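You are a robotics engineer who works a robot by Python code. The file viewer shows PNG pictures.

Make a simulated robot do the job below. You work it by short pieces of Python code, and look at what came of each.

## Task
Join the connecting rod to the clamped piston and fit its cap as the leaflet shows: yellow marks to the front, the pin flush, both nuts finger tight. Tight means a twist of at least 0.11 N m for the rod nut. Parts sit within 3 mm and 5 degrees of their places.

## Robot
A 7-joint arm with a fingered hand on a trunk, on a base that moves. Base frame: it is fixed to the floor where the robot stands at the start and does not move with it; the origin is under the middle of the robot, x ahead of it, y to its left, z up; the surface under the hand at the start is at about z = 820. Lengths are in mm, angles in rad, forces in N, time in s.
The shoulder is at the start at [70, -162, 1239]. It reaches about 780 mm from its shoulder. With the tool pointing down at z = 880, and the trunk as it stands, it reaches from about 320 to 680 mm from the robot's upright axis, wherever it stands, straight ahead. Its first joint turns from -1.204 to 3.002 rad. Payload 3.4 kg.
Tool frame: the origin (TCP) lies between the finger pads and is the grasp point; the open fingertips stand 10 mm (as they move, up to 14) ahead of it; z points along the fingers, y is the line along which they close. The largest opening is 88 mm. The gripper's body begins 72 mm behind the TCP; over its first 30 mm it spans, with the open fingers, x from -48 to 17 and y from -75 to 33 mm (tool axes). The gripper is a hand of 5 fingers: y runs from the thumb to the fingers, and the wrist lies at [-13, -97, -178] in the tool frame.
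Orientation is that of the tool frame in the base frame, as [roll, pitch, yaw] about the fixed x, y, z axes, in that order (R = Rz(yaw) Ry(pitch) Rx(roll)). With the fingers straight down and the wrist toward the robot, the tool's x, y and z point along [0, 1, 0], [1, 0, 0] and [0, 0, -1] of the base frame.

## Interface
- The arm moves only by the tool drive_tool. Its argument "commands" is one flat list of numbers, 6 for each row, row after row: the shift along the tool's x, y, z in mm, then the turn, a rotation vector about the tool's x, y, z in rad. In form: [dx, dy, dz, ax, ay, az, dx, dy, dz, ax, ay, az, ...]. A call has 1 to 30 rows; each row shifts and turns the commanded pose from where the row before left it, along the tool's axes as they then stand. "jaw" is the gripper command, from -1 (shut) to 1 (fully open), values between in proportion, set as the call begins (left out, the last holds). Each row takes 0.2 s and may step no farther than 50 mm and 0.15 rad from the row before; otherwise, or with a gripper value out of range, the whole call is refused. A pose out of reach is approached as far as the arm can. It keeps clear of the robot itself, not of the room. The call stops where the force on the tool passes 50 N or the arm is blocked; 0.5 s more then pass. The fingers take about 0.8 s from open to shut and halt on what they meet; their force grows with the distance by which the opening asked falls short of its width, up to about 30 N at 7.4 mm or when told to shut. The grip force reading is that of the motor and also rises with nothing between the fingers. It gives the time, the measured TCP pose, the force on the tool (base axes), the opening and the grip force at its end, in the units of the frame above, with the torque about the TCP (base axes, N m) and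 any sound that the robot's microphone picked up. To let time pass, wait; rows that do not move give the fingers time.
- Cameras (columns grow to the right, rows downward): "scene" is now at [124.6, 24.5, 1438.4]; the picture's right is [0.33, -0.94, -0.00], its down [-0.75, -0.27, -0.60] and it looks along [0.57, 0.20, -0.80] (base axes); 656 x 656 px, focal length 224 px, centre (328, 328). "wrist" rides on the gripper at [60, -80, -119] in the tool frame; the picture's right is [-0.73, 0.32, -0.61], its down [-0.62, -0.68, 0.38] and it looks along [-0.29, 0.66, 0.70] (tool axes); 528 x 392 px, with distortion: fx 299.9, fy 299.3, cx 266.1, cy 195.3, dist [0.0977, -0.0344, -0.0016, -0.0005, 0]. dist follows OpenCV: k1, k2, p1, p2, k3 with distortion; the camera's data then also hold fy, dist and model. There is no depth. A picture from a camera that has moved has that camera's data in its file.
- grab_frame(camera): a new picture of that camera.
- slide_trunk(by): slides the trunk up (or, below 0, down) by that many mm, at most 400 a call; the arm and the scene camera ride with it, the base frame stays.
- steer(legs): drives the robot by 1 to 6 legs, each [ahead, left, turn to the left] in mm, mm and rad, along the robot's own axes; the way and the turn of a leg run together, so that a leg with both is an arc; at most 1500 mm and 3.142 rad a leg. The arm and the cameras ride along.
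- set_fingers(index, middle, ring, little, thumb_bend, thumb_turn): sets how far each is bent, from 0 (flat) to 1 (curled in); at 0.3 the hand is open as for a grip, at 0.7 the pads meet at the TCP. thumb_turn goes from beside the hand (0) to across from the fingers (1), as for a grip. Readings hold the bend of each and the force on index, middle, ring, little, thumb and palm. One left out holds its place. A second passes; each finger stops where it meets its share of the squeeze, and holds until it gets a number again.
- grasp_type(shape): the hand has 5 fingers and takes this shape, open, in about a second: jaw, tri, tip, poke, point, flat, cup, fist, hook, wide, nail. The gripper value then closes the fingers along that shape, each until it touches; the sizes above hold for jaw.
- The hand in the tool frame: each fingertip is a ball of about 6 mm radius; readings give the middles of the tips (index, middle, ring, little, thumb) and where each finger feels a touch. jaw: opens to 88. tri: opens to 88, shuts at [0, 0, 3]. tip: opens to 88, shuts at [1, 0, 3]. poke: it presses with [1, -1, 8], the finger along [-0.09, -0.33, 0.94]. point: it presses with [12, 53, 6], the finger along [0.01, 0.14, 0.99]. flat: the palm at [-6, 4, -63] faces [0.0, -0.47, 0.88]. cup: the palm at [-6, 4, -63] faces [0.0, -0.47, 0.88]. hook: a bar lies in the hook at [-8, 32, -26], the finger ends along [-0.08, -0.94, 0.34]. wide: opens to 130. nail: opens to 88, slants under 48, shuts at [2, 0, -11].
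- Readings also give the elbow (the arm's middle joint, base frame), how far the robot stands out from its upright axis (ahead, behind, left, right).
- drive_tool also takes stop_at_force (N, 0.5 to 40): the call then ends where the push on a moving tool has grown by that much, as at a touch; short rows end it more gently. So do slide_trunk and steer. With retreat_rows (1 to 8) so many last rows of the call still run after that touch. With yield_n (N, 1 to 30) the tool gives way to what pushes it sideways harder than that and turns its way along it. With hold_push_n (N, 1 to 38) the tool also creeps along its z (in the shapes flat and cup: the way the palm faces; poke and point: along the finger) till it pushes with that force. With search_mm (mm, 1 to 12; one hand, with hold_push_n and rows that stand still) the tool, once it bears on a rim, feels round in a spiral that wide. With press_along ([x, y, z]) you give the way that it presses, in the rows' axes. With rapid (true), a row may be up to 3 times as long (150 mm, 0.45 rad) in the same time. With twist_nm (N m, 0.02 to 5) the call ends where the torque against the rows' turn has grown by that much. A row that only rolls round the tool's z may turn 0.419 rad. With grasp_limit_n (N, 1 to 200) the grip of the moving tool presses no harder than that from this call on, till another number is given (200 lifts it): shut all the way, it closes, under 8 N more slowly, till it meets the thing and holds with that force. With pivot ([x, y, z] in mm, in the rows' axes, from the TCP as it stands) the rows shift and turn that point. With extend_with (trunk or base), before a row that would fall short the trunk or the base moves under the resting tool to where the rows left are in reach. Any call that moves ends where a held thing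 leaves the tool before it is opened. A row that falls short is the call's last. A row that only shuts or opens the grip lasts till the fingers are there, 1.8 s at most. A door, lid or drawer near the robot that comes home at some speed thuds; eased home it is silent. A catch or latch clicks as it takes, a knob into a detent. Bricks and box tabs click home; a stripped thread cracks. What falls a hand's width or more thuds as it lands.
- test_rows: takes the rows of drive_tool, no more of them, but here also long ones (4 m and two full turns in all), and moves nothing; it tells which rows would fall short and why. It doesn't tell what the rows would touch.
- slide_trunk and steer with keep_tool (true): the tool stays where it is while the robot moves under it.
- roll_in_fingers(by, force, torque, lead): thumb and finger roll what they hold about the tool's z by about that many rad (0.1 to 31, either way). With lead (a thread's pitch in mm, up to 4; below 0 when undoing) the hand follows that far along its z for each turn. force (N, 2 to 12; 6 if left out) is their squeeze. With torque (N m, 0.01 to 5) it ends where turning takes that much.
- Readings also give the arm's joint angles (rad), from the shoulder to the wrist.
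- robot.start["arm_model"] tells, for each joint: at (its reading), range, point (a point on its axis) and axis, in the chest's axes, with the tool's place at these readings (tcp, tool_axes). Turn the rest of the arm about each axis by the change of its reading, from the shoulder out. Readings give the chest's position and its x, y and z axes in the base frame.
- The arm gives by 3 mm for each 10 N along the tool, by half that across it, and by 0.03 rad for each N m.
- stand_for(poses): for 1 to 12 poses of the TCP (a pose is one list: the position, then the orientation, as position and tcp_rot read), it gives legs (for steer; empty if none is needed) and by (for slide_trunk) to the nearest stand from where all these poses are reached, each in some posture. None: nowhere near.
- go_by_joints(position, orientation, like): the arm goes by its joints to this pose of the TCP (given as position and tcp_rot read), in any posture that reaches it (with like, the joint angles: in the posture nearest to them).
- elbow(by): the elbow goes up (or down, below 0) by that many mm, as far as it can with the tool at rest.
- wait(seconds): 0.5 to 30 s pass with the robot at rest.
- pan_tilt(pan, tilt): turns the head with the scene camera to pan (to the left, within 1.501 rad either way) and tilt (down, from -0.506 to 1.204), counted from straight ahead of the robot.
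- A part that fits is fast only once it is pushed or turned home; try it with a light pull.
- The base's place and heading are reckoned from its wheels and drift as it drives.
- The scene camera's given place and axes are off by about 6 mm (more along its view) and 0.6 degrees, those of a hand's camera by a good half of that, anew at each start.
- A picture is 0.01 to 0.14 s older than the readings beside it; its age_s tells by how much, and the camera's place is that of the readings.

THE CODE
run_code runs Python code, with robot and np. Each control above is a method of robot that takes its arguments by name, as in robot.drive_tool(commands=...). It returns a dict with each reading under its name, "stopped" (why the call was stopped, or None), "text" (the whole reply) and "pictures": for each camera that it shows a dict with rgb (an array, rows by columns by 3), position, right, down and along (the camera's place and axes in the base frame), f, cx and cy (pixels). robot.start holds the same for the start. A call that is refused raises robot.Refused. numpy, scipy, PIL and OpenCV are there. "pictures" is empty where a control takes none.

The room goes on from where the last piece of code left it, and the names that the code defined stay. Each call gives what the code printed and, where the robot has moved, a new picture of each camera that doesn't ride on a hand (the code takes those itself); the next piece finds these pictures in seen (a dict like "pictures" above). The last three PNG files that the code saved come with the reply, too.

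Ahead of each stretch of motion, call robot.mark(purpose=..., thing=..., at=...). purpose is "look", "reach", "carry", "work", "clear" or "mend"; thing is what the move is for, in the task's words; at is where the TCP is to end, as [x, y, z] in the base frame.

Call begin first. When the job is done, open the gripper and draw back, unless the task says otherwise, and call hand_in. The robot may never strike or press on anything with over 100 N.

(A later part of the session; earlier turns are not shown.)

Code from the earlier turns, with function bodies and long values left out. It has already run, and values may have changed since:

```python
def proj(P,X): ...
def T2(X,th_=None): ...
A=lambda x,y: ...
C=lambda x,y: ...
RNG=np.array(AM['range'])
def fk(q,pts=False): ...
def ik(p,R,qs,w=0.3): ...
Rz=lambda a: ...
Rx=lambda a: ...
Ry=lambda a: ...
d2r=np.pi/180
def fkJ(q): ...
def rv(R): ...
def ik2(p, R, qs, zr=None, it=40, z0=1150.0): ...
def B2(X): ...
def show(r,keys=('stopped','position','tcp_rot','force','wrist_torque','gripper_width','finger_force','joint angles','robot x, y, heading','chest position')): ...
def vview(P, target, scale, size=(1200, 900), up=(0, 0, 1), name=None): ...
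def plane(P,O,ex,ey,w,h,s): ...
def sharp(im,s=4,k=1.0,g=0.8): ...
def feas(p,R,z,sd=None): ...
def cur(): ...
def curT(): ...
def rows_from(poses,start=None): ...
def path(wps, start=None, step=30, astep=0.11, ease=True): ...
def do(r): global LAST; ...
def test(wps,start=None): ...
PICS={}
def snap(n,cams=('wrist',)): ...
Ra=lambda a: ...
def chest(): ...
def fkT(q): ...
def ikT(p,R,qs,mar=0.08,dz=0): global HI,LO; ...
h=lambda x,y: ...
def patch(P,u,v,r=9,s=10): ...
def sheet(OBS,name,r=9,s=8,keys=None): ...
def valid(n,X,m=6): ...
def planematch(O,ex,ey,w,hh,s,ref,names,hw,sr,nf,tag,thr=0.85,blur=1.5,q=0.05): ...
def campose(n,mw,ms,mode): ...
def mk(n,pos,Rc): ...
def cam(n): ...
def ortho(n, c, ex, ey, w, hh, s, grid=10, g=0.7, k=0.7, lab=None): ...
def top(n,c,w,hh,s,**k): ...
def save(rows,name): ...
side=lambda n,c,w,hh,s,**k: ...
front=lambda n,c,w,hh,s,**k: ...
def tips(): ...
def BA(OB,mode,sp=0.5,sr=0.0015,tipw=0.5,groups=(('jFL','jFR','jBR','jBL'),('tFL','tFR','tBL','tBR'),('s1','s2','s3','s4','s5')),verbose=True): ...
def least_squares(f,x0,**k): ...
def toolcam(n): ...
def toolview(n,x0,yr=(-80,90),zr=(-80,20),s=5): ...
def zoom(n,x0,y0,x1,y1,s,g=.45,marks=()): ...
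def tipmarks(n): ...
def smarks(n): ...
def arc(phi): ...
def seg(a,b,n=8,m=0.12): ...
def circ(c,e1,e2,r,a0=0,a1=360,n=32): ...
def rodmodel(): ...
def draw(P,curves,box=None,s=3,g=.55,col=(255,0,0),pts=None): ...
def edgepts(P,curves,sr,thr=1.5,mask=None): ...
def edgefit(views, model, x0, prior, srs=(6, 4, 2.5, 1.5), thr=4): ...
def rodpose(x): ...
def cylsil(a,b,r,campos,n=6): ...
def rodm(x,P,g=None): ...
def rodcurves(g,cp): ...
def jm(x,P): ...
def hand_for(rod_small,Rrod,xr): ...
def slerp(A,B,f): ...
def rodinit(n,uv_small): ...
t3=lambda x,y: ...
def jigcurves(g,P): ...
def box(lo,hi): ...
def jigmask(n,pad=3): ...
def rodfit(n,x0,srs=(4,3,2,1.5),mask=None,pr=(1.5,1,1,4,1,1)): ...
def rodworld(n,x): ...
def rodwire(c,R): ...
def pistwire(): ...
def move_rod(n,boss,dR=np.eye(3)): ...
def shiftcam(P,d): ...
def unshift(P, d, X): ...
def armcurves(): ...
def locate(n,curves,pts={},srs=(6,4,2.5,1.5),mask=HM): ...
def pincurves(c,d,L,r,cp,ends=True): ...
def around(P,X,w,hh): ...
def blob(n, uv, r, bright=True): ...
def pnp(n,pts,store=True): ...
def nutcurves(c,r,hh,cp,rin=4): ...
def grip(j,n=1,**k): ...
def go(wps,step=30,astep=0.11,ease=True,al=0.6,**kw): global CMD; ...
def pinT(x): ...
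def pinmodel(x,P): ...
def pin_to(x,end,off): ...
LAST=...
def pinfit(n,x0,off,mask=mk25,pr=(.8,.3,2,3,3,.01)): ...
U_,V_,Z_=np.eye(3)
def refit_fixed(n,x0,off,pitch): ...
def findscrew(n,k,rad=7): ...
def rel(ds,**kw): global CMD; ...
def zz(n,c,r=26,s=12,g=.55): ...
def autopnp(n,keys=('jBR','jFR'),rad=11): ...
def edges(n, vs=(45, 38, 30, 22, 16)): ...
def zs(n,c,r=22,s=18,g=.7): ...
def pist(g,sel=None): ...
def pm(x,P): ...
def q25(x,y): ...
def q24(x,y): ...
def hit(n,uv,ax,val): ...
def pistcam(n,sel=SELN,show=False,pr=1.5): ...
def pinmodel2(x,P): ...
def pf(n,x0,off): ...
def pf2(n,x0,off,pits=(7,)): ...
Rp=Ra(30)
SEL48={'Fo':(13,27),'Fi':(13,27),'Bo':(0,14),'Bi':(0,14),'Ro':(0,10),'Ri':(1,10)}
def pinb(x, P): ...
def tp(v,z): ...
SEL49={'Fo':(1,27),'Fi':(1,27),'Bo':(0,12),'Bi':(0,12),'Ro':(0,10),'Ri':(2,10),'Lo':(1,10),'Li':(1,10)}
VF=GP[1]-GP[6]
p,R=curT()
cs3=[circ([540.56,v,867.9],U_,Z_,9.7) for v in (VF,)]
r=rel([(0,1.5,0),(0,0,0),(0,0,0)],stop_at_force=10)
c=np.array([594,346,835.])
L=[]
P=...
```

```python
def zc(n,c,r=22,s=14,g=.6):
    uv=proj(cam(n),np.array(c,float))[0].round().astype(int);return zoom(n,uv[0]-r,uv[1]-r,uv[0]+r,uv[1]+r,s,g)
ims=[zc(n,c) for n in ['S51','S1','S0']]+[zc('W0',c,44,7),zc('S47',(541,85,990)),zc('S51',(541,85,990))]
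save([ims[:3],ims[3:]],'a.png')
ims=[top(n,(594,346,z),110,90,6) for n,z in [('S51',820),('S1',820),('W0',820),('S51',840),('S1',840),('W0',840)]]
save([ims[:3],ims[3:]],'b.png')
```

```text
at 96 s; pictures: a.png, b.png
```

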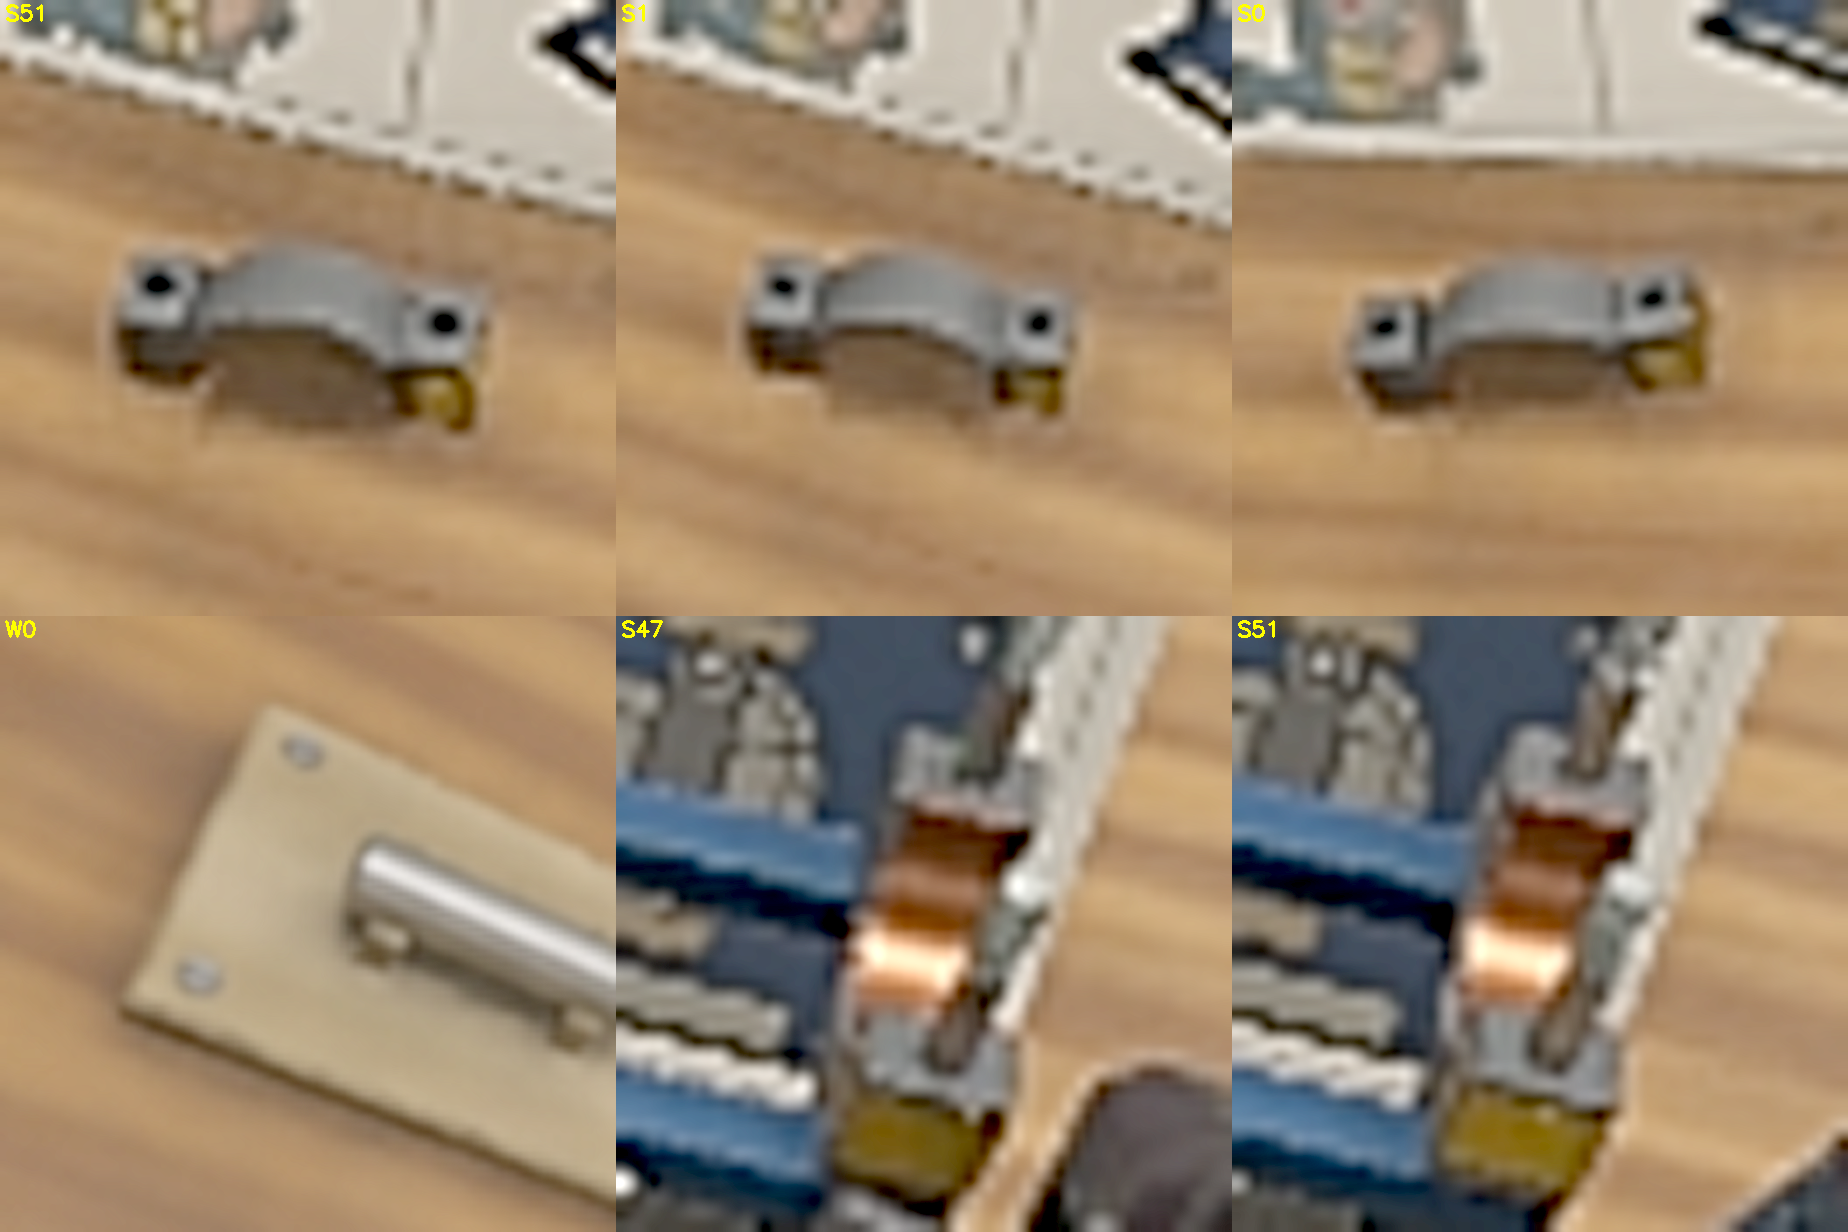

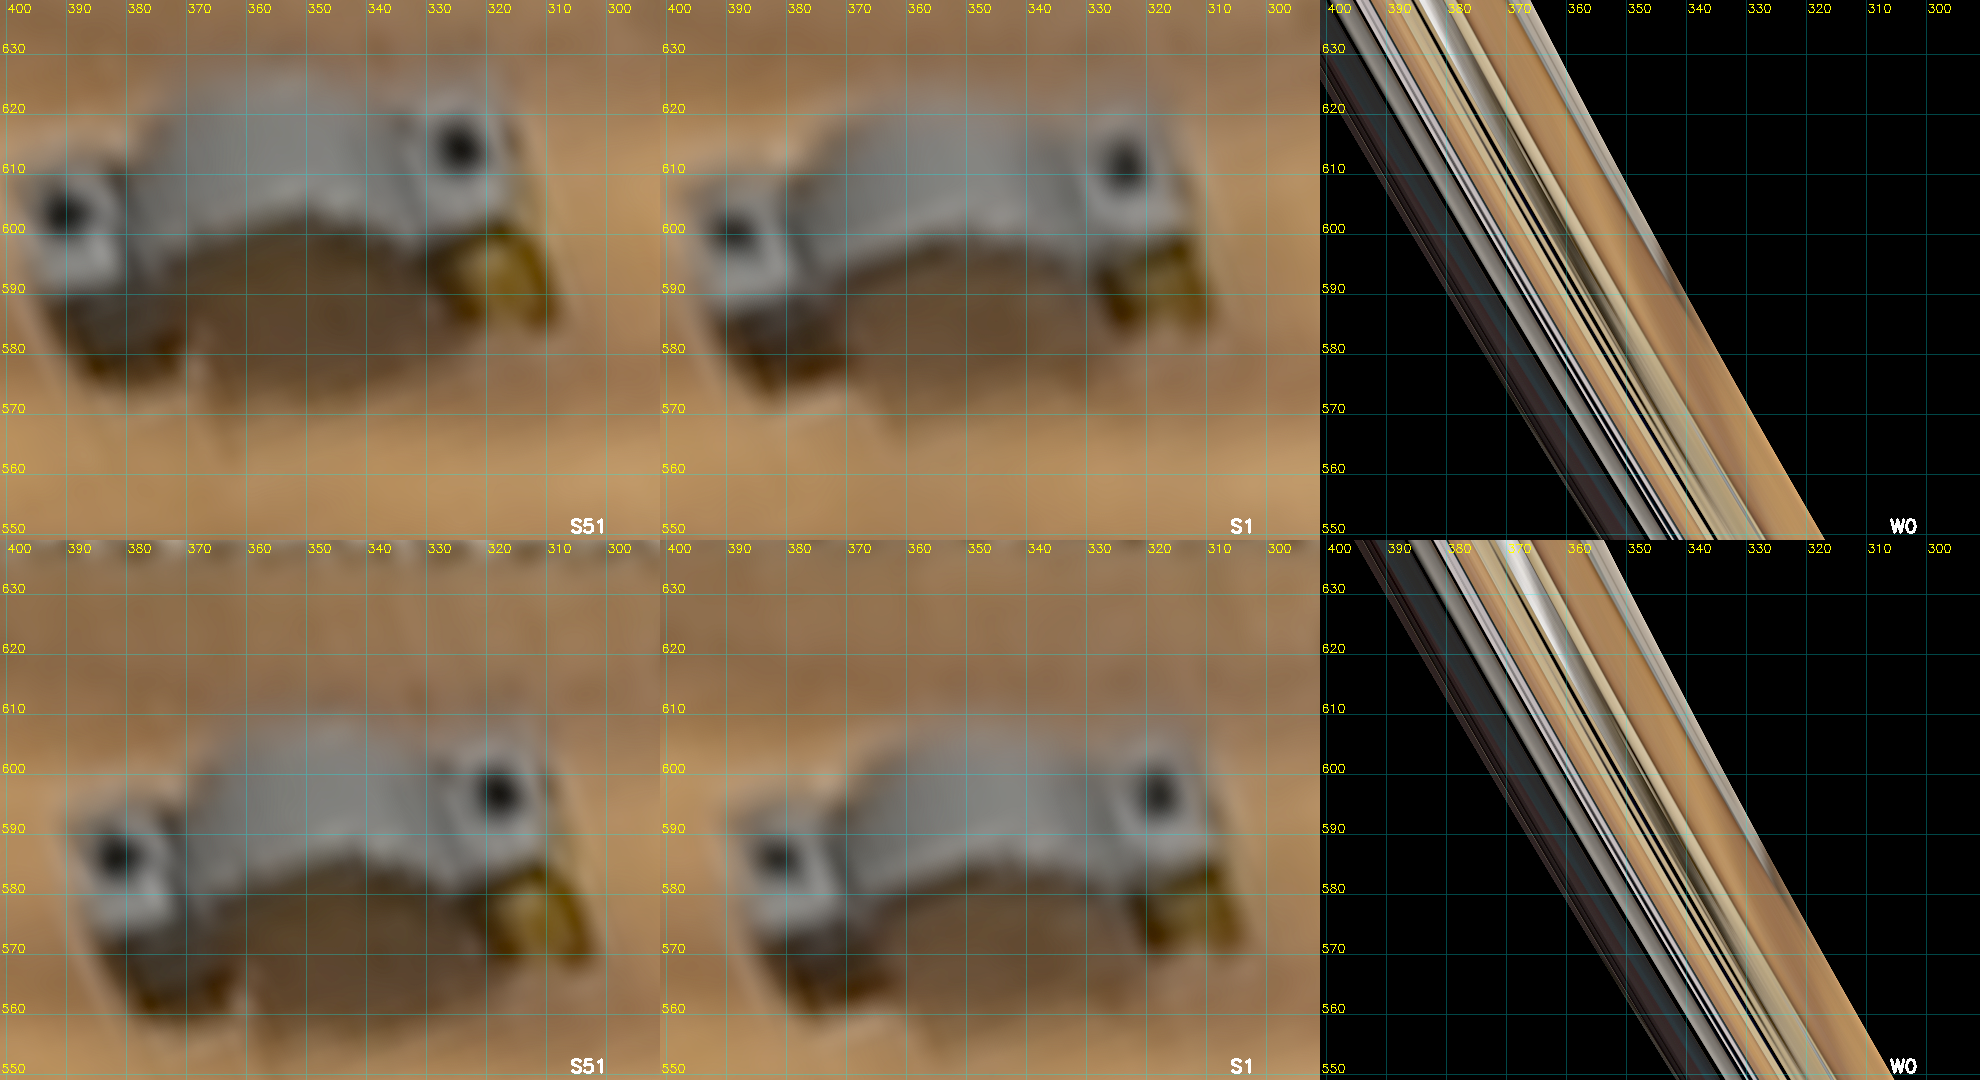

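```python
qn=np.array(LAST['joint angles']);print(chest()[0])
rng=np.random.default_rng(0)
SE=[qn]+[RNG[:,0]+(RNG[:,1]-RNG[:,0])*rng.uniform(.1,.9,7) for _ in range(10)]
def sols(p,R,dz,mar=0.06):
    out=[]
    for s in SE:
        q,e=ikT(p,R,s,mar,dz)
        if e<1.5 and all(np.abs(q-o).max()>.9 for o in out): out.append(q)
    return out
for nm,pp,yaw in(('pick',(591,350,849),9.2),('place',(541,85,1023),-90),('above',(541,85,1068),-90),('pickL',(591,350,835),99.2),('placeL',(541,85,1008),0)):
    for t in (0,15,30):
        for dz in(-60,0,60,120):
            S=sols(pp,Rz(yaw*d2r)@Ra(t),dz);print(nm,t,dz,[np.round(s,2).tolist() for s in S[:2]])
```

```text
[  39.43  126.44 1138.6 ]
pick 0 -60 [[1.59, -0.31, -1.84, 0.98, -2.04, 1.12, -1.82], [1.69, -0.34, -2.01, 0.99, 1.28, -1.02, 1.38]]
pick 0 0 [[1.46, -0.34, -1.89, 0.89, -2.14, 1.05, -1.8], [1.47, -0.34, -1.91, 0.9, 1.02, -1.04, 1.35]]
pick 0 60 []
pick 0 120 []
pick 15 -60 [[1.57, -0.15, -1.81, 1.17, -2.09, 0.94, -1.65]]
pick 15 0 [[1.44, -0.17, -1.86, 1.09, -2.2, 0.86, -1.62]]
pick 15 60 [[1.31, -0.22, -1.9, 0.93, -2.27, 0.76, -1.63]]
pick 15 120 [[1.15, -0.32, -1.95, 0.65, -2.28, 0.61, -1.72]]
pick 30 -60 [[1.51, -0.01, -1.79, 1.28, -2.18, 0.72, -1.49], [0.89, -0.2, -0.8, 1.28, -2.74, 1.22, -2.19]]
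pick 30 0 [[1.39, -0.05, -1.84, 1.18, -2.29, 0.64, -1.45], [0.79, -0.21, -0.79, 1.19, -2.8, 1.07, -2.26]]
pick 30 60 [[1.27, -0.1, -1.89, 1.02, -2.37, 0.52, -1.44], [0.75, -0.21, -0.84, 1.02, -2.8, 0.88, -2.28]]
pick 30 120 [[1.15, -0.2, -1.99, 0.75, -2.34, 0.35, -1.48], [0.72, -0.28, -0.79, 0.75, -2.8, 0.65, -2.39]]
place 0 -60 []
place 0 0 []
place 0 60 []
place 0 120 []
place 15 -60 []
place 15 0 [[2.35, -0.11, -2.46, 1.62, -1.09, 1.35, -0.3]]
place 15 60 [[2.18, -0.09, -2.43, 1.64, -1.25, 1.35, -0.15]]
place 15 120 [[2.01, -0.08, -2.43, 1.61, -1.39, 1.35, -0.04]]
place 30 -60 [[2.51, -0.07, -2.4, 1.77, -1.23, 1.35, -0.07]]
place 30 0 [[2.35, -0.07, -2.39, 1.81, -1.37, 1.35, 0.1]]
place 30 60 [[2.18, -0.09, -2.41, 1.82, -1.5, 1.35, 0.24], [2.18, -0.09, -2.41, 1.82, 1.64, -1.35, -2.9]]
place 30 120 [[2.01, -0.11, -2.44, 1.77, -1.62, 1.35, 0.34], [2.01, -0.11, -2.44, 1.77, 1.53, -1.35, -2.8]]
above 0 -60 []
above 0 0 []
above 0 60 []
above 0 120 []
above 15 -60 []
above 15 0 []
above 15 60 [[2.31, -0.1, -2.45, 1.63, -1.13, 1.35, -0.26]]
above 15 120 [[2.14, -0.08, -2.43, 1.64, -1.28, 1.35, -0.12]]
above 30 -60 [[2.62, -0.09, -2.43, 1.7, -1.12, 1.35, -0.22]]
above 30 0 [[2.47, -0.07, -2.39, 1.78, -1.27, 1.35, -0.02]]
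above 30 60 [[2.31, -0.07, -2.39, 1.82, -1.4, 1.35, 0.14]]
above 30 120 [[2.14, -0.09, -2.41, 1.81, -1.53, 1.35, 0.27], [2.14, -0.09, -2.41, 1.81, 1.61, -1.35, -2.87]]
pickL 0 -60 []
pickL 0 0 []
pickL 0 60 []
pickL 0 120 []
pickL 15 -60 []
pickL 15 0 []
pickL 15 60 []
pickL 15 120 []
pickL 30 -60 []
pickL 30 0 []
pickL 30 60 []
pickL 30 120 []
placeL 0 -60 [[2.1, 0.55, -1.85, 1.95, -1.79, 1.29, -1.69], [2.56, 0.26, -2.48, 1.95, 1.64, -0.7, 1.5]]
placeL 0 0 [[1.97, 0.55, -1.89, 2.01, -1.97, 1.27, -1.59], [2.42, 0.25, -2.5, 2.01, 1.34, -0.7, 1.77]]
placeL 0 60 [[1.82, 0.55, -1.92, 2.03, -2.15, 1.26, -1.51]]
placeL 0 120 [[1.67, 0.53, -1.95, 1.99, -2.32, 1.23, -1.45]]
placeL 15 -60 [[2.06, 0.7, -1.84, 2.01, -1.81, 1.09, -1.63], [2.54, 0.42, -2.5, 2.01, 1.53, -0.53, 1.62]]
placeL 15 0 [[1.92, 0.71, -1.86, 2.07, -2.01, 1.06, -1.53], [2.36, 0.45, -2.47, 2.07, 1.16, -0.58, 1.91]]
placeL 15 60 [[1.76, 0.7, -1.89, 2.07, -2.21, 1.03, -1.45]]
placeL 15 120 [[1.59, 0.69, -1.9, 2.03, -2.4, 1.0, -1.39]]
placeL 30 -60 [[1.99, 0.84, -1.82, 2.06, -1.84, 0.87, -1.56], [2.49, 0.58, -2.51, 2.06, 1.35, -0.36, 1.79]]
placeL 30 0 [[1.84, 0.85, -1.85, 2.09, -2.07, 0.82, -1.46], [-0.87, 2.51, 0.7, 2.1, 0.93, -0.44, 2.08]]
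placeL 30 60 [[1.66, 0.84, -1.85, 2.08, -2.29, 0.79, -1.38], [0.86, 0.69, -0.81, 2.08, -2.32, 1.31, -1.9]]
placeL 30 120 [[1.49, 0.82, -1.85, 2.03, -2.49, 0.74, -1.32], [0.7, 0.67, -0.8, 2.03, -2.44, 1.19, -1.97]]
at 96 s; pictures: none, as the robot has not moved
```

```python
from scipy.optimize import minimize
def maxmar(p,R,dz,q):
    c,Rc=chest();pr=Rc.T@(np.array(p,float)-c)-[0,0,dz];Rr=Rc.T@R
    def eq(x):
        pp,RR,J,L=fkJ(x[:7]);return np.r_[(pp-pr)/300,rv(Rr@RR.T)]
    r=minimize(lambda x:-x[7],np.r_[q,0],constraints=[{'type':'eq','fun':eq},{'type':'ineq','fun':lambda x:np.r_[x[:7]-RNG[:,0]-x[7],RNG[:,1]-x[:7]-x[7]]}],method='SLSQP')
    return r.x
for t in(20,25,30,35,40):
    for dz in(0,50,100):
        a=maxmar((541,75,1023),Rz(-90*d2r)@Ra(t),dz,[2.35,-0.07,-2.39,1.81,-1.37,1.35,0.1]);b=maxmar((591,338,846),Rz(9.2*d2r)@Ra(t),dz,[1.39,-0.05,-1.84,1.18,-2.29,0.64,-1.45])
        print(t,dz,a,b[7].round(2))
for t in(25,30,35):
    Rk=Rz(9.2*d2r)@Ra(t);Rq=Rz(-90*d2r)@Ra(t)
    W=[((535,0,885),Ra(30)),((500,-15,1000),Ra(30)),((500,20,1085),Ra(t)),((530,180,1085),Rk),((580,320,960),Rk),((591,338,846),Rk),((585,330,930),Rk),((560,270,1040),Rz(-20*d2r)@Ra(t)),((540,180,1085),Rz(-55*d2r)@Ra(t)),((528,85,1075),Rq),((528,85,1021),Rq)]
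    print(t);test(W)
```

```text
20 0 [ 2.38 -0.08 -2.46  1.72 -1.18  1.31 -0.17  0.1 ] 0.34
20 50 [ 2.24 -0.08 -2.46  1.73 -1.3   1.3  -0.05  0.11] 0.3
20 100 [ 2.09 -0.08 -2.46  1.71 -1.42  1.31  0.05  0.11] 0.24
25 0 [ 2.38 -0.08 -2.45  1.78 -1.27  1.3  -0.04  0.12] 0.38
25 50 [ 2.24 -0.08 -2.45  1.79 -1.38  1.3   0.09  0.12] 0.34
25 100 [ 2.1  -0.08 -2.46  1.77 -1.5   1.31  0.19  0.11] 0.28
30 0 [ 2.39 -0.08 -2.44  1.84 -1.35  1.29  0.09  0.12] 0.42
30 50 [ 2.24 -0.09 -2.45  1.84 -1.46  1.3   0.22  0.12] 0.38
30 100 [ 2.09 -0.1  -2.47  1.82 -1.58  1.31  0.32  0.1 ] 0.31
35 0 [ 2.39 -0.09 -2.44  1.89 -1.43  1.29  0.22  0.12] 0.45
35 50 [ 2.24 -0.11 -2.46  1.89 -1.54  1.3   0.35  0.11] 0.41
35 100 [ 2.09 -0.12 -2.48  1.86 -1.65  1.33  0.45  0.09] 0.34
40 0 [ 2.39 -0.11 -2.45  1.94 -1.5   1.29  0.36  0.12] 0.47
40 50 [ 2.24 -0.13 -2.47  1.93 -1.61  1.32  0.48  0.1 ] 0.42
40 100 [ 2.08 -0.15 -2.5   1.89 -1.71  1.34  0.57  0.07] 0.36
25
every row is in reach
fingertips at the last pose, as now bent (base frame): [[475.0, 251.0, 1019.0], [445.0, 245.0, 1062.0], [430.0, 241.0, 1061.0], [419.0, 239.0, 1061.0], [468.0, 252.0, 1018.0]]
30
every row is in reach
fingertips at the last pose, as now bent (base frame): [[475.0, 251.0, 1019.0], [441.0, 244.0, 1059.0], [427.0, 240.0, 1058.0], [416.0, 238.0, 1056.0], [468.0, 252.0, 1018.0]]
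35
every row is in reach
fingertips at the last pose, as now bent (base frame): [[475.0, 251.0, 1019.0], [438.0, 243.0, 1057.0], [424.0, 239.0, 1053.0], [413.0, 237.0, 1051.0], [468.0, 252.0, 1017.0]]
at 96 s; pictures: scene
```

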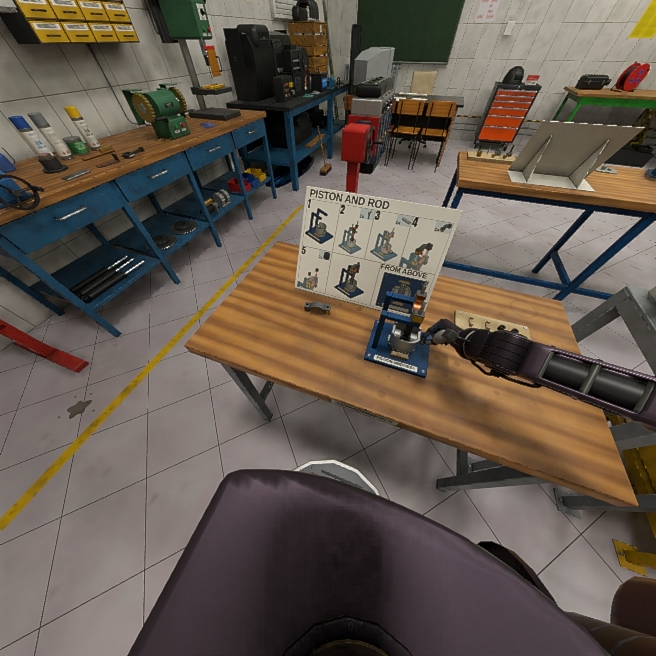

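```python
TILT=25
Rk=Rz(9.2*d2r)@Ra(TILT);Rq=Rz(-90*d2r)@Ra(TILT)
OBS=np.vstack([seg((u,85,971),(u,85,1031),6,0) for u in(509,573)]+[seg((u,73,971),(u,160,971),8,0) for u in(501,516,565,580)]+[seg((u,160,835),(u,160,971),10,0) for u in(501,580)]+[circ((540.6,85,896),U_,V_,38)])
HAND=np.array([(x,y,z) for x,y,z in[(0,0,9),(5,45,9),(0,-45,9),(-45,30,-15),(-48,30,-60),(20,50,-40),(-48,-30,-100),(20,-50,-100),(20,33,-100),(-48,33,-100),(60,-80,-105),(75,-80,-119),(15,-57,-40)]],float)
def segd(X,a,b):
    t=np.clip((X-a)@(b-a)/((b-a)@(b-a)),0,1);return np.linalg.norm(X-a-t[:,None]*(b-a),axis=1).min()
def leaf(X): # distance in front of the leaflet's plane
    return np.min([(650+0.532*(x[2]-820)-x[0])*0.883 if 30<x[1]<490 else 999 for x in X])
def clear(W,start=None,q=None,step=40):
    q=np.array(LAST['joint angles']) if q is None else q
    for p,R in path(W,start,step,0.2,False):
        q,e=ikT(p,R,q,0.05);_,_,L=fkT(q);H=p+HAND@R.T
        print(p.round(),round(e,1),'forearm',round(segd(OBS,L[3],L[5])),'wrist',round(segd(OBS,L[5],p+R@[-13,-40,-110])),'hand',round(np.linalg.norm(H[:,None]-OBS[None],axis=2).min()),'leaflet',round(leaf(H)),'elbow',L[3].round())
    return q
CAPC=np.array([591.2,349.6,820]);ax=Rz(9.2*d2r)@V_
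gp=CAPC+27*(-np.sin(TILT*d2r)*ax+np.cos(TILT*d2r)*Z_)-3*Rk[:,2];print(gp)
look=gp-60*Rk[:,2]
W1_=[((538,5,880),Ra(30)),((515,-15,980),Ra(30)),((500,10,1065),Ra(28)),((510,110,1085),Ra(TILT)),((540,220,1050),Rz(5*d2r)@Ra(TILT)),((582,295,955),Rk),(look,Rk),(gp,Rk)]
qk=clear(W1_)
```

```text
[593.23 337.08 847.19]
[538.   5. 882.] 0.2 forearm 188 wrist 135 hand 44 leaflet 999 elbow [ 288. -286. 1125.]
[529.  -3. 919.] 0.1 forearm 206 wrist 147 hand 49 leaflet 999 elbow [ 274. -296. 1146.]
[520. -10. 956.] 0.1 forearm 225 wrist 165 hand 76 leaflet 999 elbow [ 258. -305. 1163.]
[513. -11. 993.] 0.0 forearm 243 wrist 174 hand 78 leaflet 999 elbow [ 247. -309. 1177.]
[ 506.   -0. 1030.] 0.0 forearm 255 wrist 179 hand 80 leaflet 999 elbow [ 249. -305. 1193.]
[ 500.   12. 1065.] 0.0 forearm 272 wrist 192 hand 74 leaflet 999 elbow [ 253. -298. 1212.]
[ 504.   50. 1073.] 0.1 forearm 254 wrist 171 hand 46 leaflet 205 elbow [ 283. -273. 1231.]
[ 508.   88. 1081.] 0.1 forearm 242 wrist 159 hand 42 leaflet 205 elbow [ 309. -243. 1249.]
[ 514.  125. 1080.] 0.0 forearm 229 wrist 149 hand 53 leaflet 200 elbow [ 333. -211. 1259.]
[ 524.  160. 1069.] 0.0 forearm 210 wrist 135 hand 47 leaflet 186 elbow [ 355. -179. 1258.]
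[ 534.  196. 1058.] 0.0 forearm 195 wrist 131 hand 70 leaflet 172 elbow [ 373. -147. 1253.]
[ 544.  228. 1040.] 0.1 forearm 180 wrist 131 hand 68 leaflet 155 elbow [ 388. -117. 1243.]
[ 557.  250. 1011.] 0.1 forearm 155 wrist 128 hand 60 leaflet 131 elbow [ 401.  -94. 1223.]
[570. 273. 983.] 0.1 forearm 133 wrist 119 hand 73 leaflet 106 elbow [ 410.  -69. 1203.]
[582. 295. 954.] 0.1 forearm 112 wrist 106 hand 70 leaflet 82 elbow [ 415.  -44. 1180.]
[593. 307. 918.] 0.1 forearm 87 wrist 92 hand 60 leaflet 56 elbow [ 418.  -26. 1155.]
[596. 321. 882.] 0.1 forearm 70 wrist 87 hand 71 leaflet 36 elbow [ 417.   -7. 1129.]
[593. 337. 847.] 0.1 forearm 61 wrist 83 hand 88 leaflet 22 elbow [ 413.   14. 1103.]
at 96 s; pictures: none, as the robot has not moved
```

```python
print(qk)
for t in(15,20,25):
    Rk=Rz(9.2*d2r)@Ra(t);gp=CAPC+27*(-np.sin(t*d2r)*ax+np.cos(t*d2r)*Z_)-3*Rk[:,2]
    for dz in(0,50,100):
        out=[]
        for q3 in(-1.4,-1.7,-2.0,-2.3):
            s=qk.copy();s[2]=q3;s[0]+=(-1.9-q3)*.6
            q,e=ikT(gp,Rk,s,0.05,dz);_,_,L=fkT(q);L=L+[0,0,dz]
            out.append((round(q[2],2),round(e),round(segd(OBS,L[3],L[5])),round(L[3][2])))
        print(t,dz,out,maxmar((541-27*np.sin(t*d2r),85,1023),Rz(-90*d2r)@Ra(t),dz,[2.35,-0.07,-2.39,1.81,-1.37,1.35,0.1])[7].round(2))
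print(L.round())
save([[zoom('S51',400,280,656,440,6,.7)]],'a.png')
```

```text
[ 1.49 -0.07 -1.98  1.2  -2.22  0.63 -1.41]
15 0 [(np.float64(-1.74), 0, 78, 1075), (np.float64(-1.89), 0, 85, 1098), (np.float64(-2.05), 0, 92, 1121), (np.float64(-2.2), 0, 99, 1142)] 0.09
15 50 [(np.float64(-1.78), 0, 86, 1095), (np.float64(-1.93), 0, 91, 1115), (np.float64(-2.09), 0, 97, 1134), (np.float64(-2.24), 0, 102, 1151)] 0.1
15 100 [(np.float64(-1.8), 0, 95, 1116), (np.float64(-1.96), 0, 99, 1131), (np.float64(-2.13), 0, 102, 1145), (np.float64(-2.28), 0, 105, 1158)] 0.1
20 0 [(np.float64(-1.7), 0, 65, 1065), (np.float64(-1.86), 0, 71, 1090), (np.float64(-2.02), 0, 77, 1115), (np.float64(-2.18), 0, 83, 1137)] 0.11
20 50 [(np.float64(-1.74), 0, 72, 1086), (np.float64(-1.9), 0, 77, 1107), (np.float64(-2.06), 0, 82, 1128), (np.float64(-2.22), 0, 86, 1147)] 0.12
20 100 [(np.float64(-1.76), 0, 80, 1108), (np.float64(-1.93), 0, 83, 1125), (np.float64(-2.11), 0, 87, 1142), (np.float64(-2.26), 0, 90, 1156)] 0.11
25 0 [(np.float64(-1.66), 0, 51, 1055), (np.float64(-1.83), 0, 57, 1081), (np.float64(-2.0), 0, 62, 1106), (np.float64(-2.15), 0, 67, 1129)] 0.13
25 50 [(np.float64(-1.69), 0, 57, 1076), (np.float64(-1.86), 0, 62, 1099), (np.float64(-2.04), 0, 66, 1121), (np.float64(-2.19), 0, 70, 1140)] 0.12
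25 100 [(np.float64(-1.71), 0, 64, 1099), (np.float64(-1.9), 0, 67, 1118), (np.float64(-2.09), 0, 71, 1136), (np.float64(-2.24), 0, 73, 1151)] 0.11
[[ 108.   33. 1239.]
 [ 108.  -34. 1238.]
 [ 196.  -14. 1217.]
 [ 392.   55. 1151.]
 [ 448.  107. 1107.]
 [ 511.  236. 1003.]
 [ 541.  260.  963.]]
at 96 s; pictures: a.png
```

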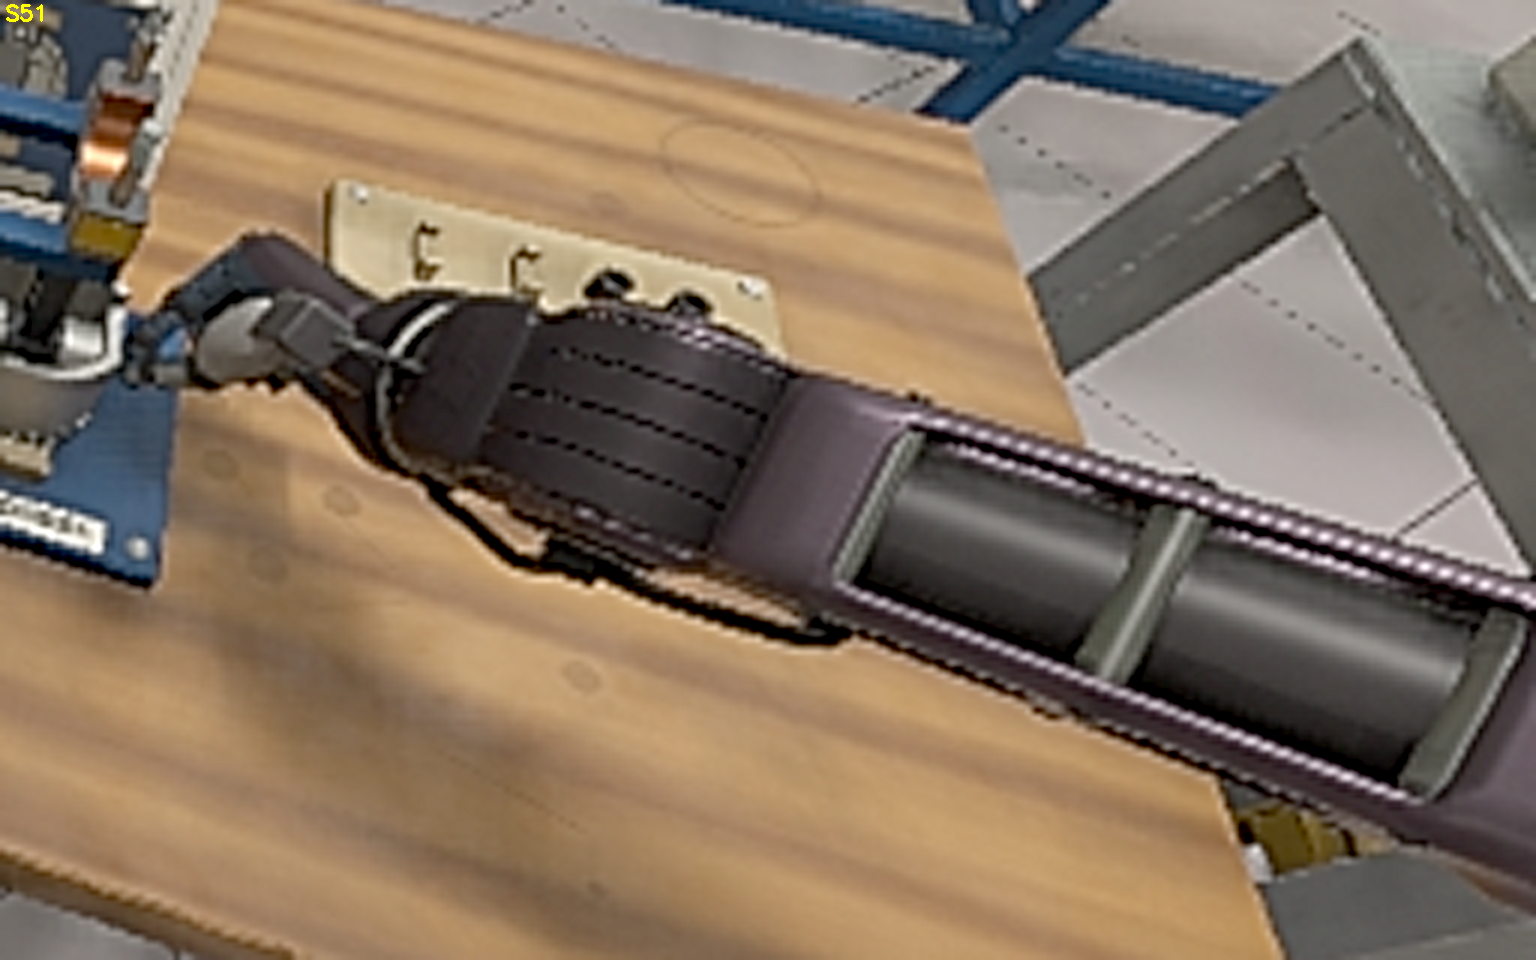

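```python
TILT=17
Rk=Rz(9.2*d2r)@Ra(TILT);Rq=Rz(-90*d2r)@Ra(TILT)
tgt=np.array([534,-2,885.])
robot.mark(purpose='clear',thing='pin',at=B2(tgt+[0,0,70]).tolist())
CMD=None
r=go([((540.5,30,872),Rp),(tgt,Rp)],step=18)
snap('52')
r=do(robot.slide_trunk(by=70));CMD=None
snap('53',('wrist','scene'))
off=pistcam('W52',SEL48)
save([[zoom('W52',0,100,280,330,5)]],'a.png')
save([[side('W52',(540.6,VF,866),60,60,10),side('W53',(540.6,VF,866),60,60,10),side('W48',(540.6,VF,866),60,60,10)]],'b.png')
```

```text
stop: None | pos [534.33  -0.98 884.6 ] rot(deg vs down) [29.91 -0.06  0.3 ] | F [ 0.19 -0.7   0.2 ] T [ 0.01  0.03 -0.01] | w 0.0 gf 15.0 [0.1, 0.0, 0.1, 0.0, 0.0, 0.0] | q [1.564, 1.063, -1.955, 2.037, -2.354, 0.545, -1.559] chest z 1138.6 t 96.9
    joints allow a turn about the tool's z of : [2.443, -1.92]
stop: None | pos [533.32  -1.48 953.4 ] rot(deg vs down) [29.79  0.04  0.27] | F [ 0.66 -0.22  0.3 ] T [-0.02 -0.02 -0.02] | w 0.0 gf 15.1 [0.0, 0.1, 0.1, 0.0, 0.0, 0.0] | q [1.581, 1.063, -1.969, 2.04, -2.347, 0.545, -1.557] chest z 1204.9 t 98.2
W52 off [-1.23  0.28 -0.24] [0.2  0.12 0.27] 0.21 true TCP [533.1   -0.7  884.36]
at 98 s; pictures: scene, a.png, b.png
```

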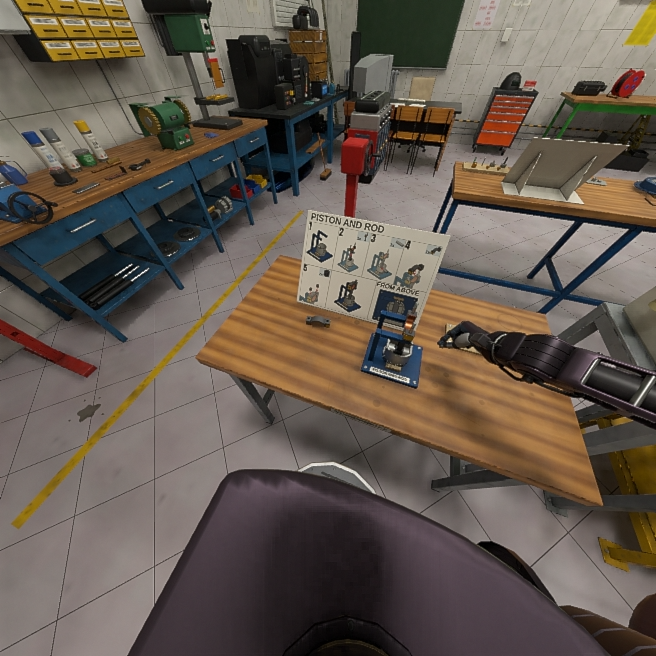

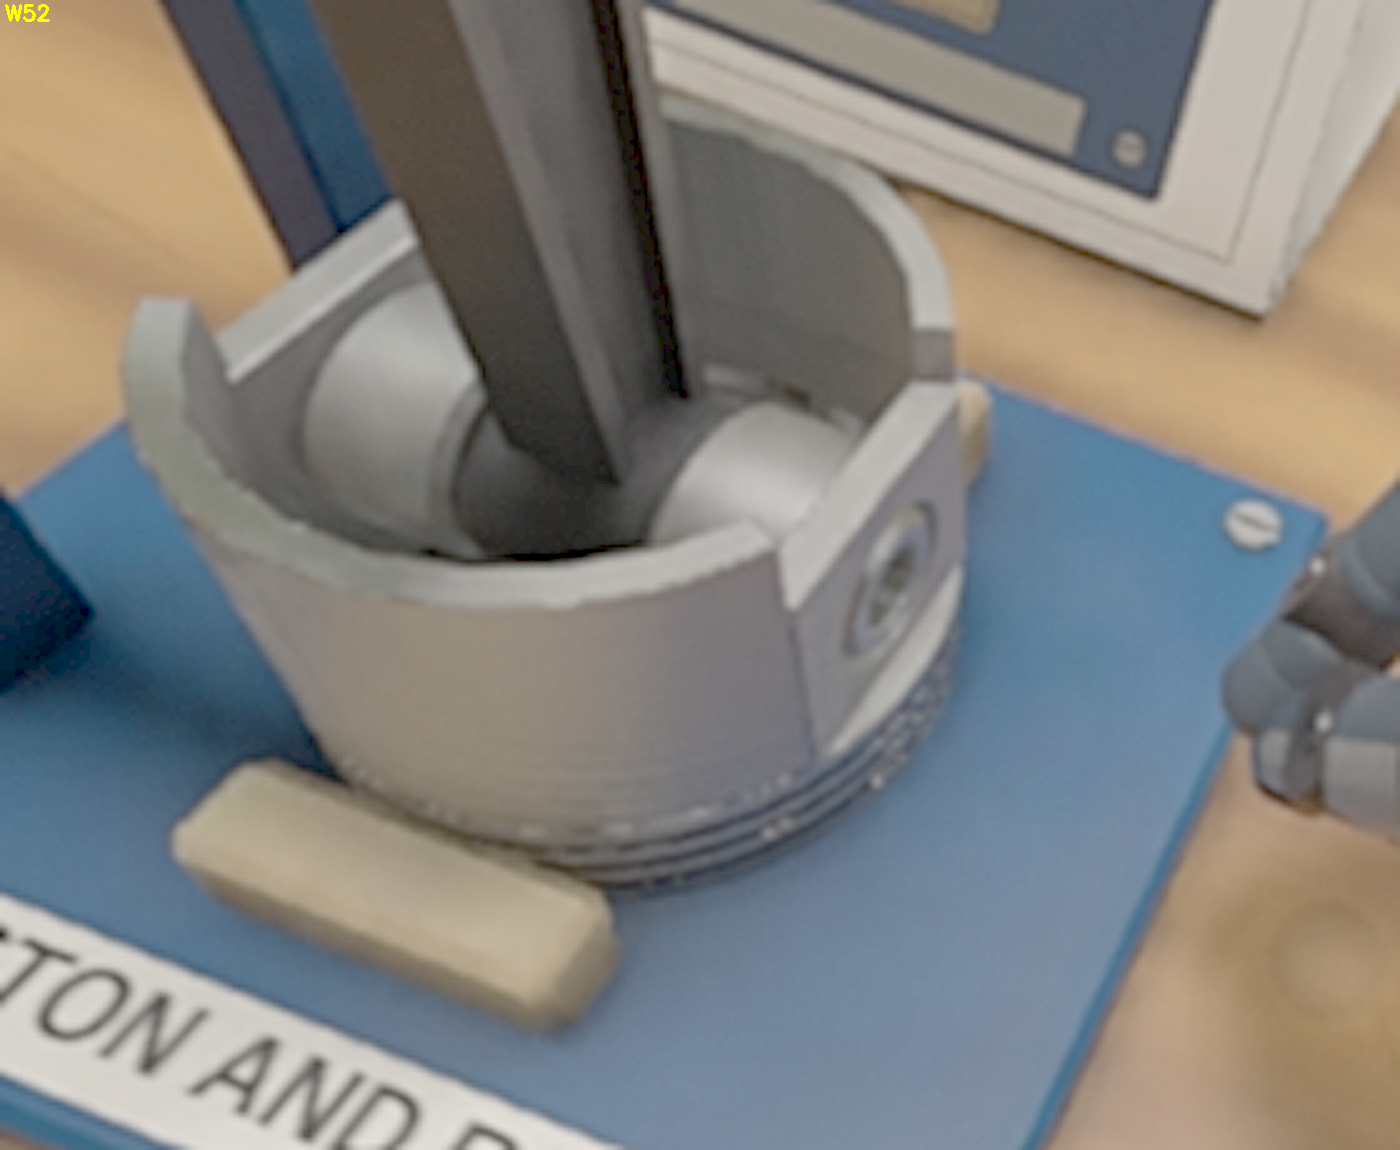

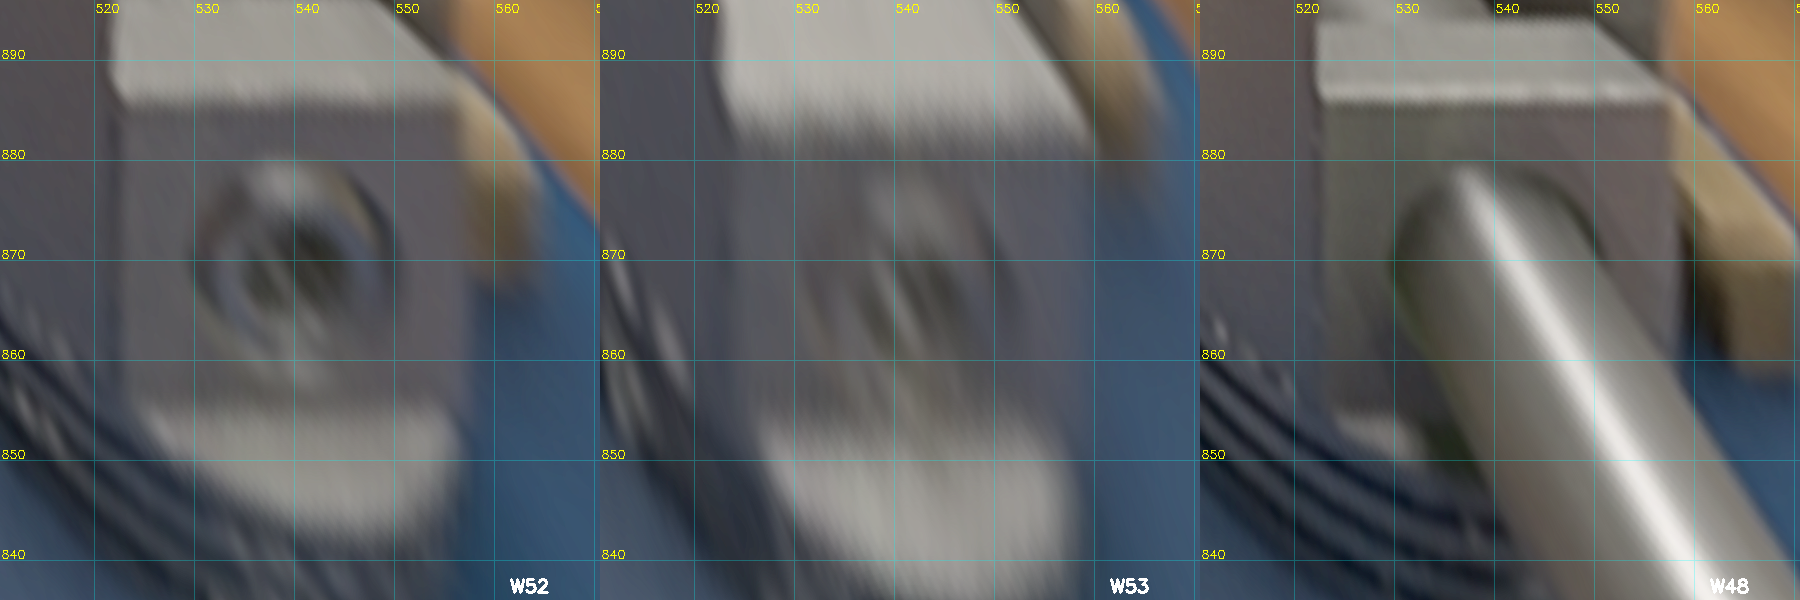

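```python
gp=CAPC+27*(-np.sin(TILT*d2r)*ax+np.cos(TILT*d2r)*Z_)-3*Rk[:,2]
look=gp-45*Rk[:,2]-Rk[:,1]*3
W1_=[((515,-2,1030),Ra(27)),((505,35,1075),Ra(23)),((510,115,1085),Ra(TILT)),((538,220,1050),Rz(5*d2r)@Ra(TILT)),((578,305,960),Rk),(look,Rk)]
qk=clear(W1_+[(gp,Rk)],step=60)
t_=test(W1_+[(gp,Rk),((585,335,930),Rk),((560,270,1040),Rz(-20*d2r)@Ra(TILT)),((540,180,1080),Rz(-55*d2r)@Ra(TILT)),((533,85,1070),Rq),((533,85,1021),Rq)])
if 'every row is in reach' in t_['text']:
    robot.mark(purpose='reach',thing='cap',at=B2(gp).tolist())
    r=do(robot.grasp_type(shape='tri'));CMD=None
    print(r['fingertips'])
    r=go(W1_,step=40,jaw=0.0)
    print(r['fingertips'],T2(r['elbow']))
    snap('54',('wrist','scene'))
    save([[zoom('W54',0,0,528,392,3)]],'a.png')
```

```text
[ 520.   -2. 1010.] 0.2 forearm 239 wrist 168 hand 74 leaflet 999 elbow [ 269. -299. 1225.]
[ 509.   21. 1059.] 0.2 forearm 256 wrist 177 hand 62 leaflet 364 elbow [ 280. -288. 1252.]
[ 507.   71. 1080.] 0.0 forearm 249 wrist 166 hand 42 leaflet 205 elbow [ 322. -247. 1279.]
[ 513.  128. 1081.] 0.2 forearm 236 wrist 155 hand 59 leaflet 200 elbow [ 362. -190. 1295.]
[ 528.  181. 1063.] 0.1 forearm 214 wrist 143 hand 62 leaflet 179 elbow [ 389. -140. 1286.]
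[ 543.  230. 1039.] 0.1 forearm 196 wrist 146 hand 74 leaflet 155 elbow [ 407.  -93. 1269.]
[561. 268. 999.] 0.2 forearm 167 wrist 142 hand 73 leaflet 121 elbow [ 417.  -53. 1239.]
[578. 306. 958.] 0.2 forearm 142 wrist 131 hand 96 leaflet 87 elbow [ 419.  -11. 1207.]
[589. 323. 904.] 0.3 forearm 111 wrist 118 hand 86 leaflet 51 elbow [ 413.   18. 1167.]
[593. 341. 849.] 0.0 forearm 90 wrist 111 hand 102 leaflet 23 elbow [ 398.   51. 1126.]
every row is in reach
fingertips at the last pose, as now bent (base frame): [[481.0, 252.0, 1020.0], [457.0, 248.0, 1067.0], [442.0, 244.0, 1068.0], [431.0, 243.0, 1069.0], [474.0, 253.0, 1020.0]]
stop: None | pos [532.72  -0.44 954.5 ] rot(deg vs down) [29.91  0.04  0.27] | F [-0.79 -0.47  0.6 ] T [-0.03 -0.04 -0.01] | w 77.5 gf 0.1 [0.0, 0.0, 0.1, 0.2, 0.0, 0.0] | q [1.581, 1.061, -1.967, 2.04, -2.349, 0.546, -1.553] chest z 1204.9 t 99.2
[[5.8, 47.5, 3.2], [-7.8, 44.0, 3.7], [-20.8, -5.3, -50.2], [-29.7, -7.5, -53.4], [0.2, -45.1, 3.0]]
stop: None | pos [591.92 329.86 891.5 ] rot(deg vs down) [16.87  1.33  9.15] | F [0.03 0.09 0.1 ] T [0.   0.01 0.04] | w 42.1 gf 0.1 [0.0, 0.0, 0.1, 0.0, 0.0, 0.0] | q [1.36, -0.089, -1.82, 1.145, -2.307, 0.829, -1.6] chest z 1207.3 t 102.8
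    joints allow a turn about the tool's z of : [0.698, -0.524]
[[6.4, 27.2, 3.4], [-7.7, 27.1, 4.3], [-21.1, -6.3, -46.1], [-32.0, -7.2, -51.8], [-0.4, -28.7, 2.8]] [ 407.1    20.23 1135.7 ]
at 103 s; pictures: scene, a.png
```

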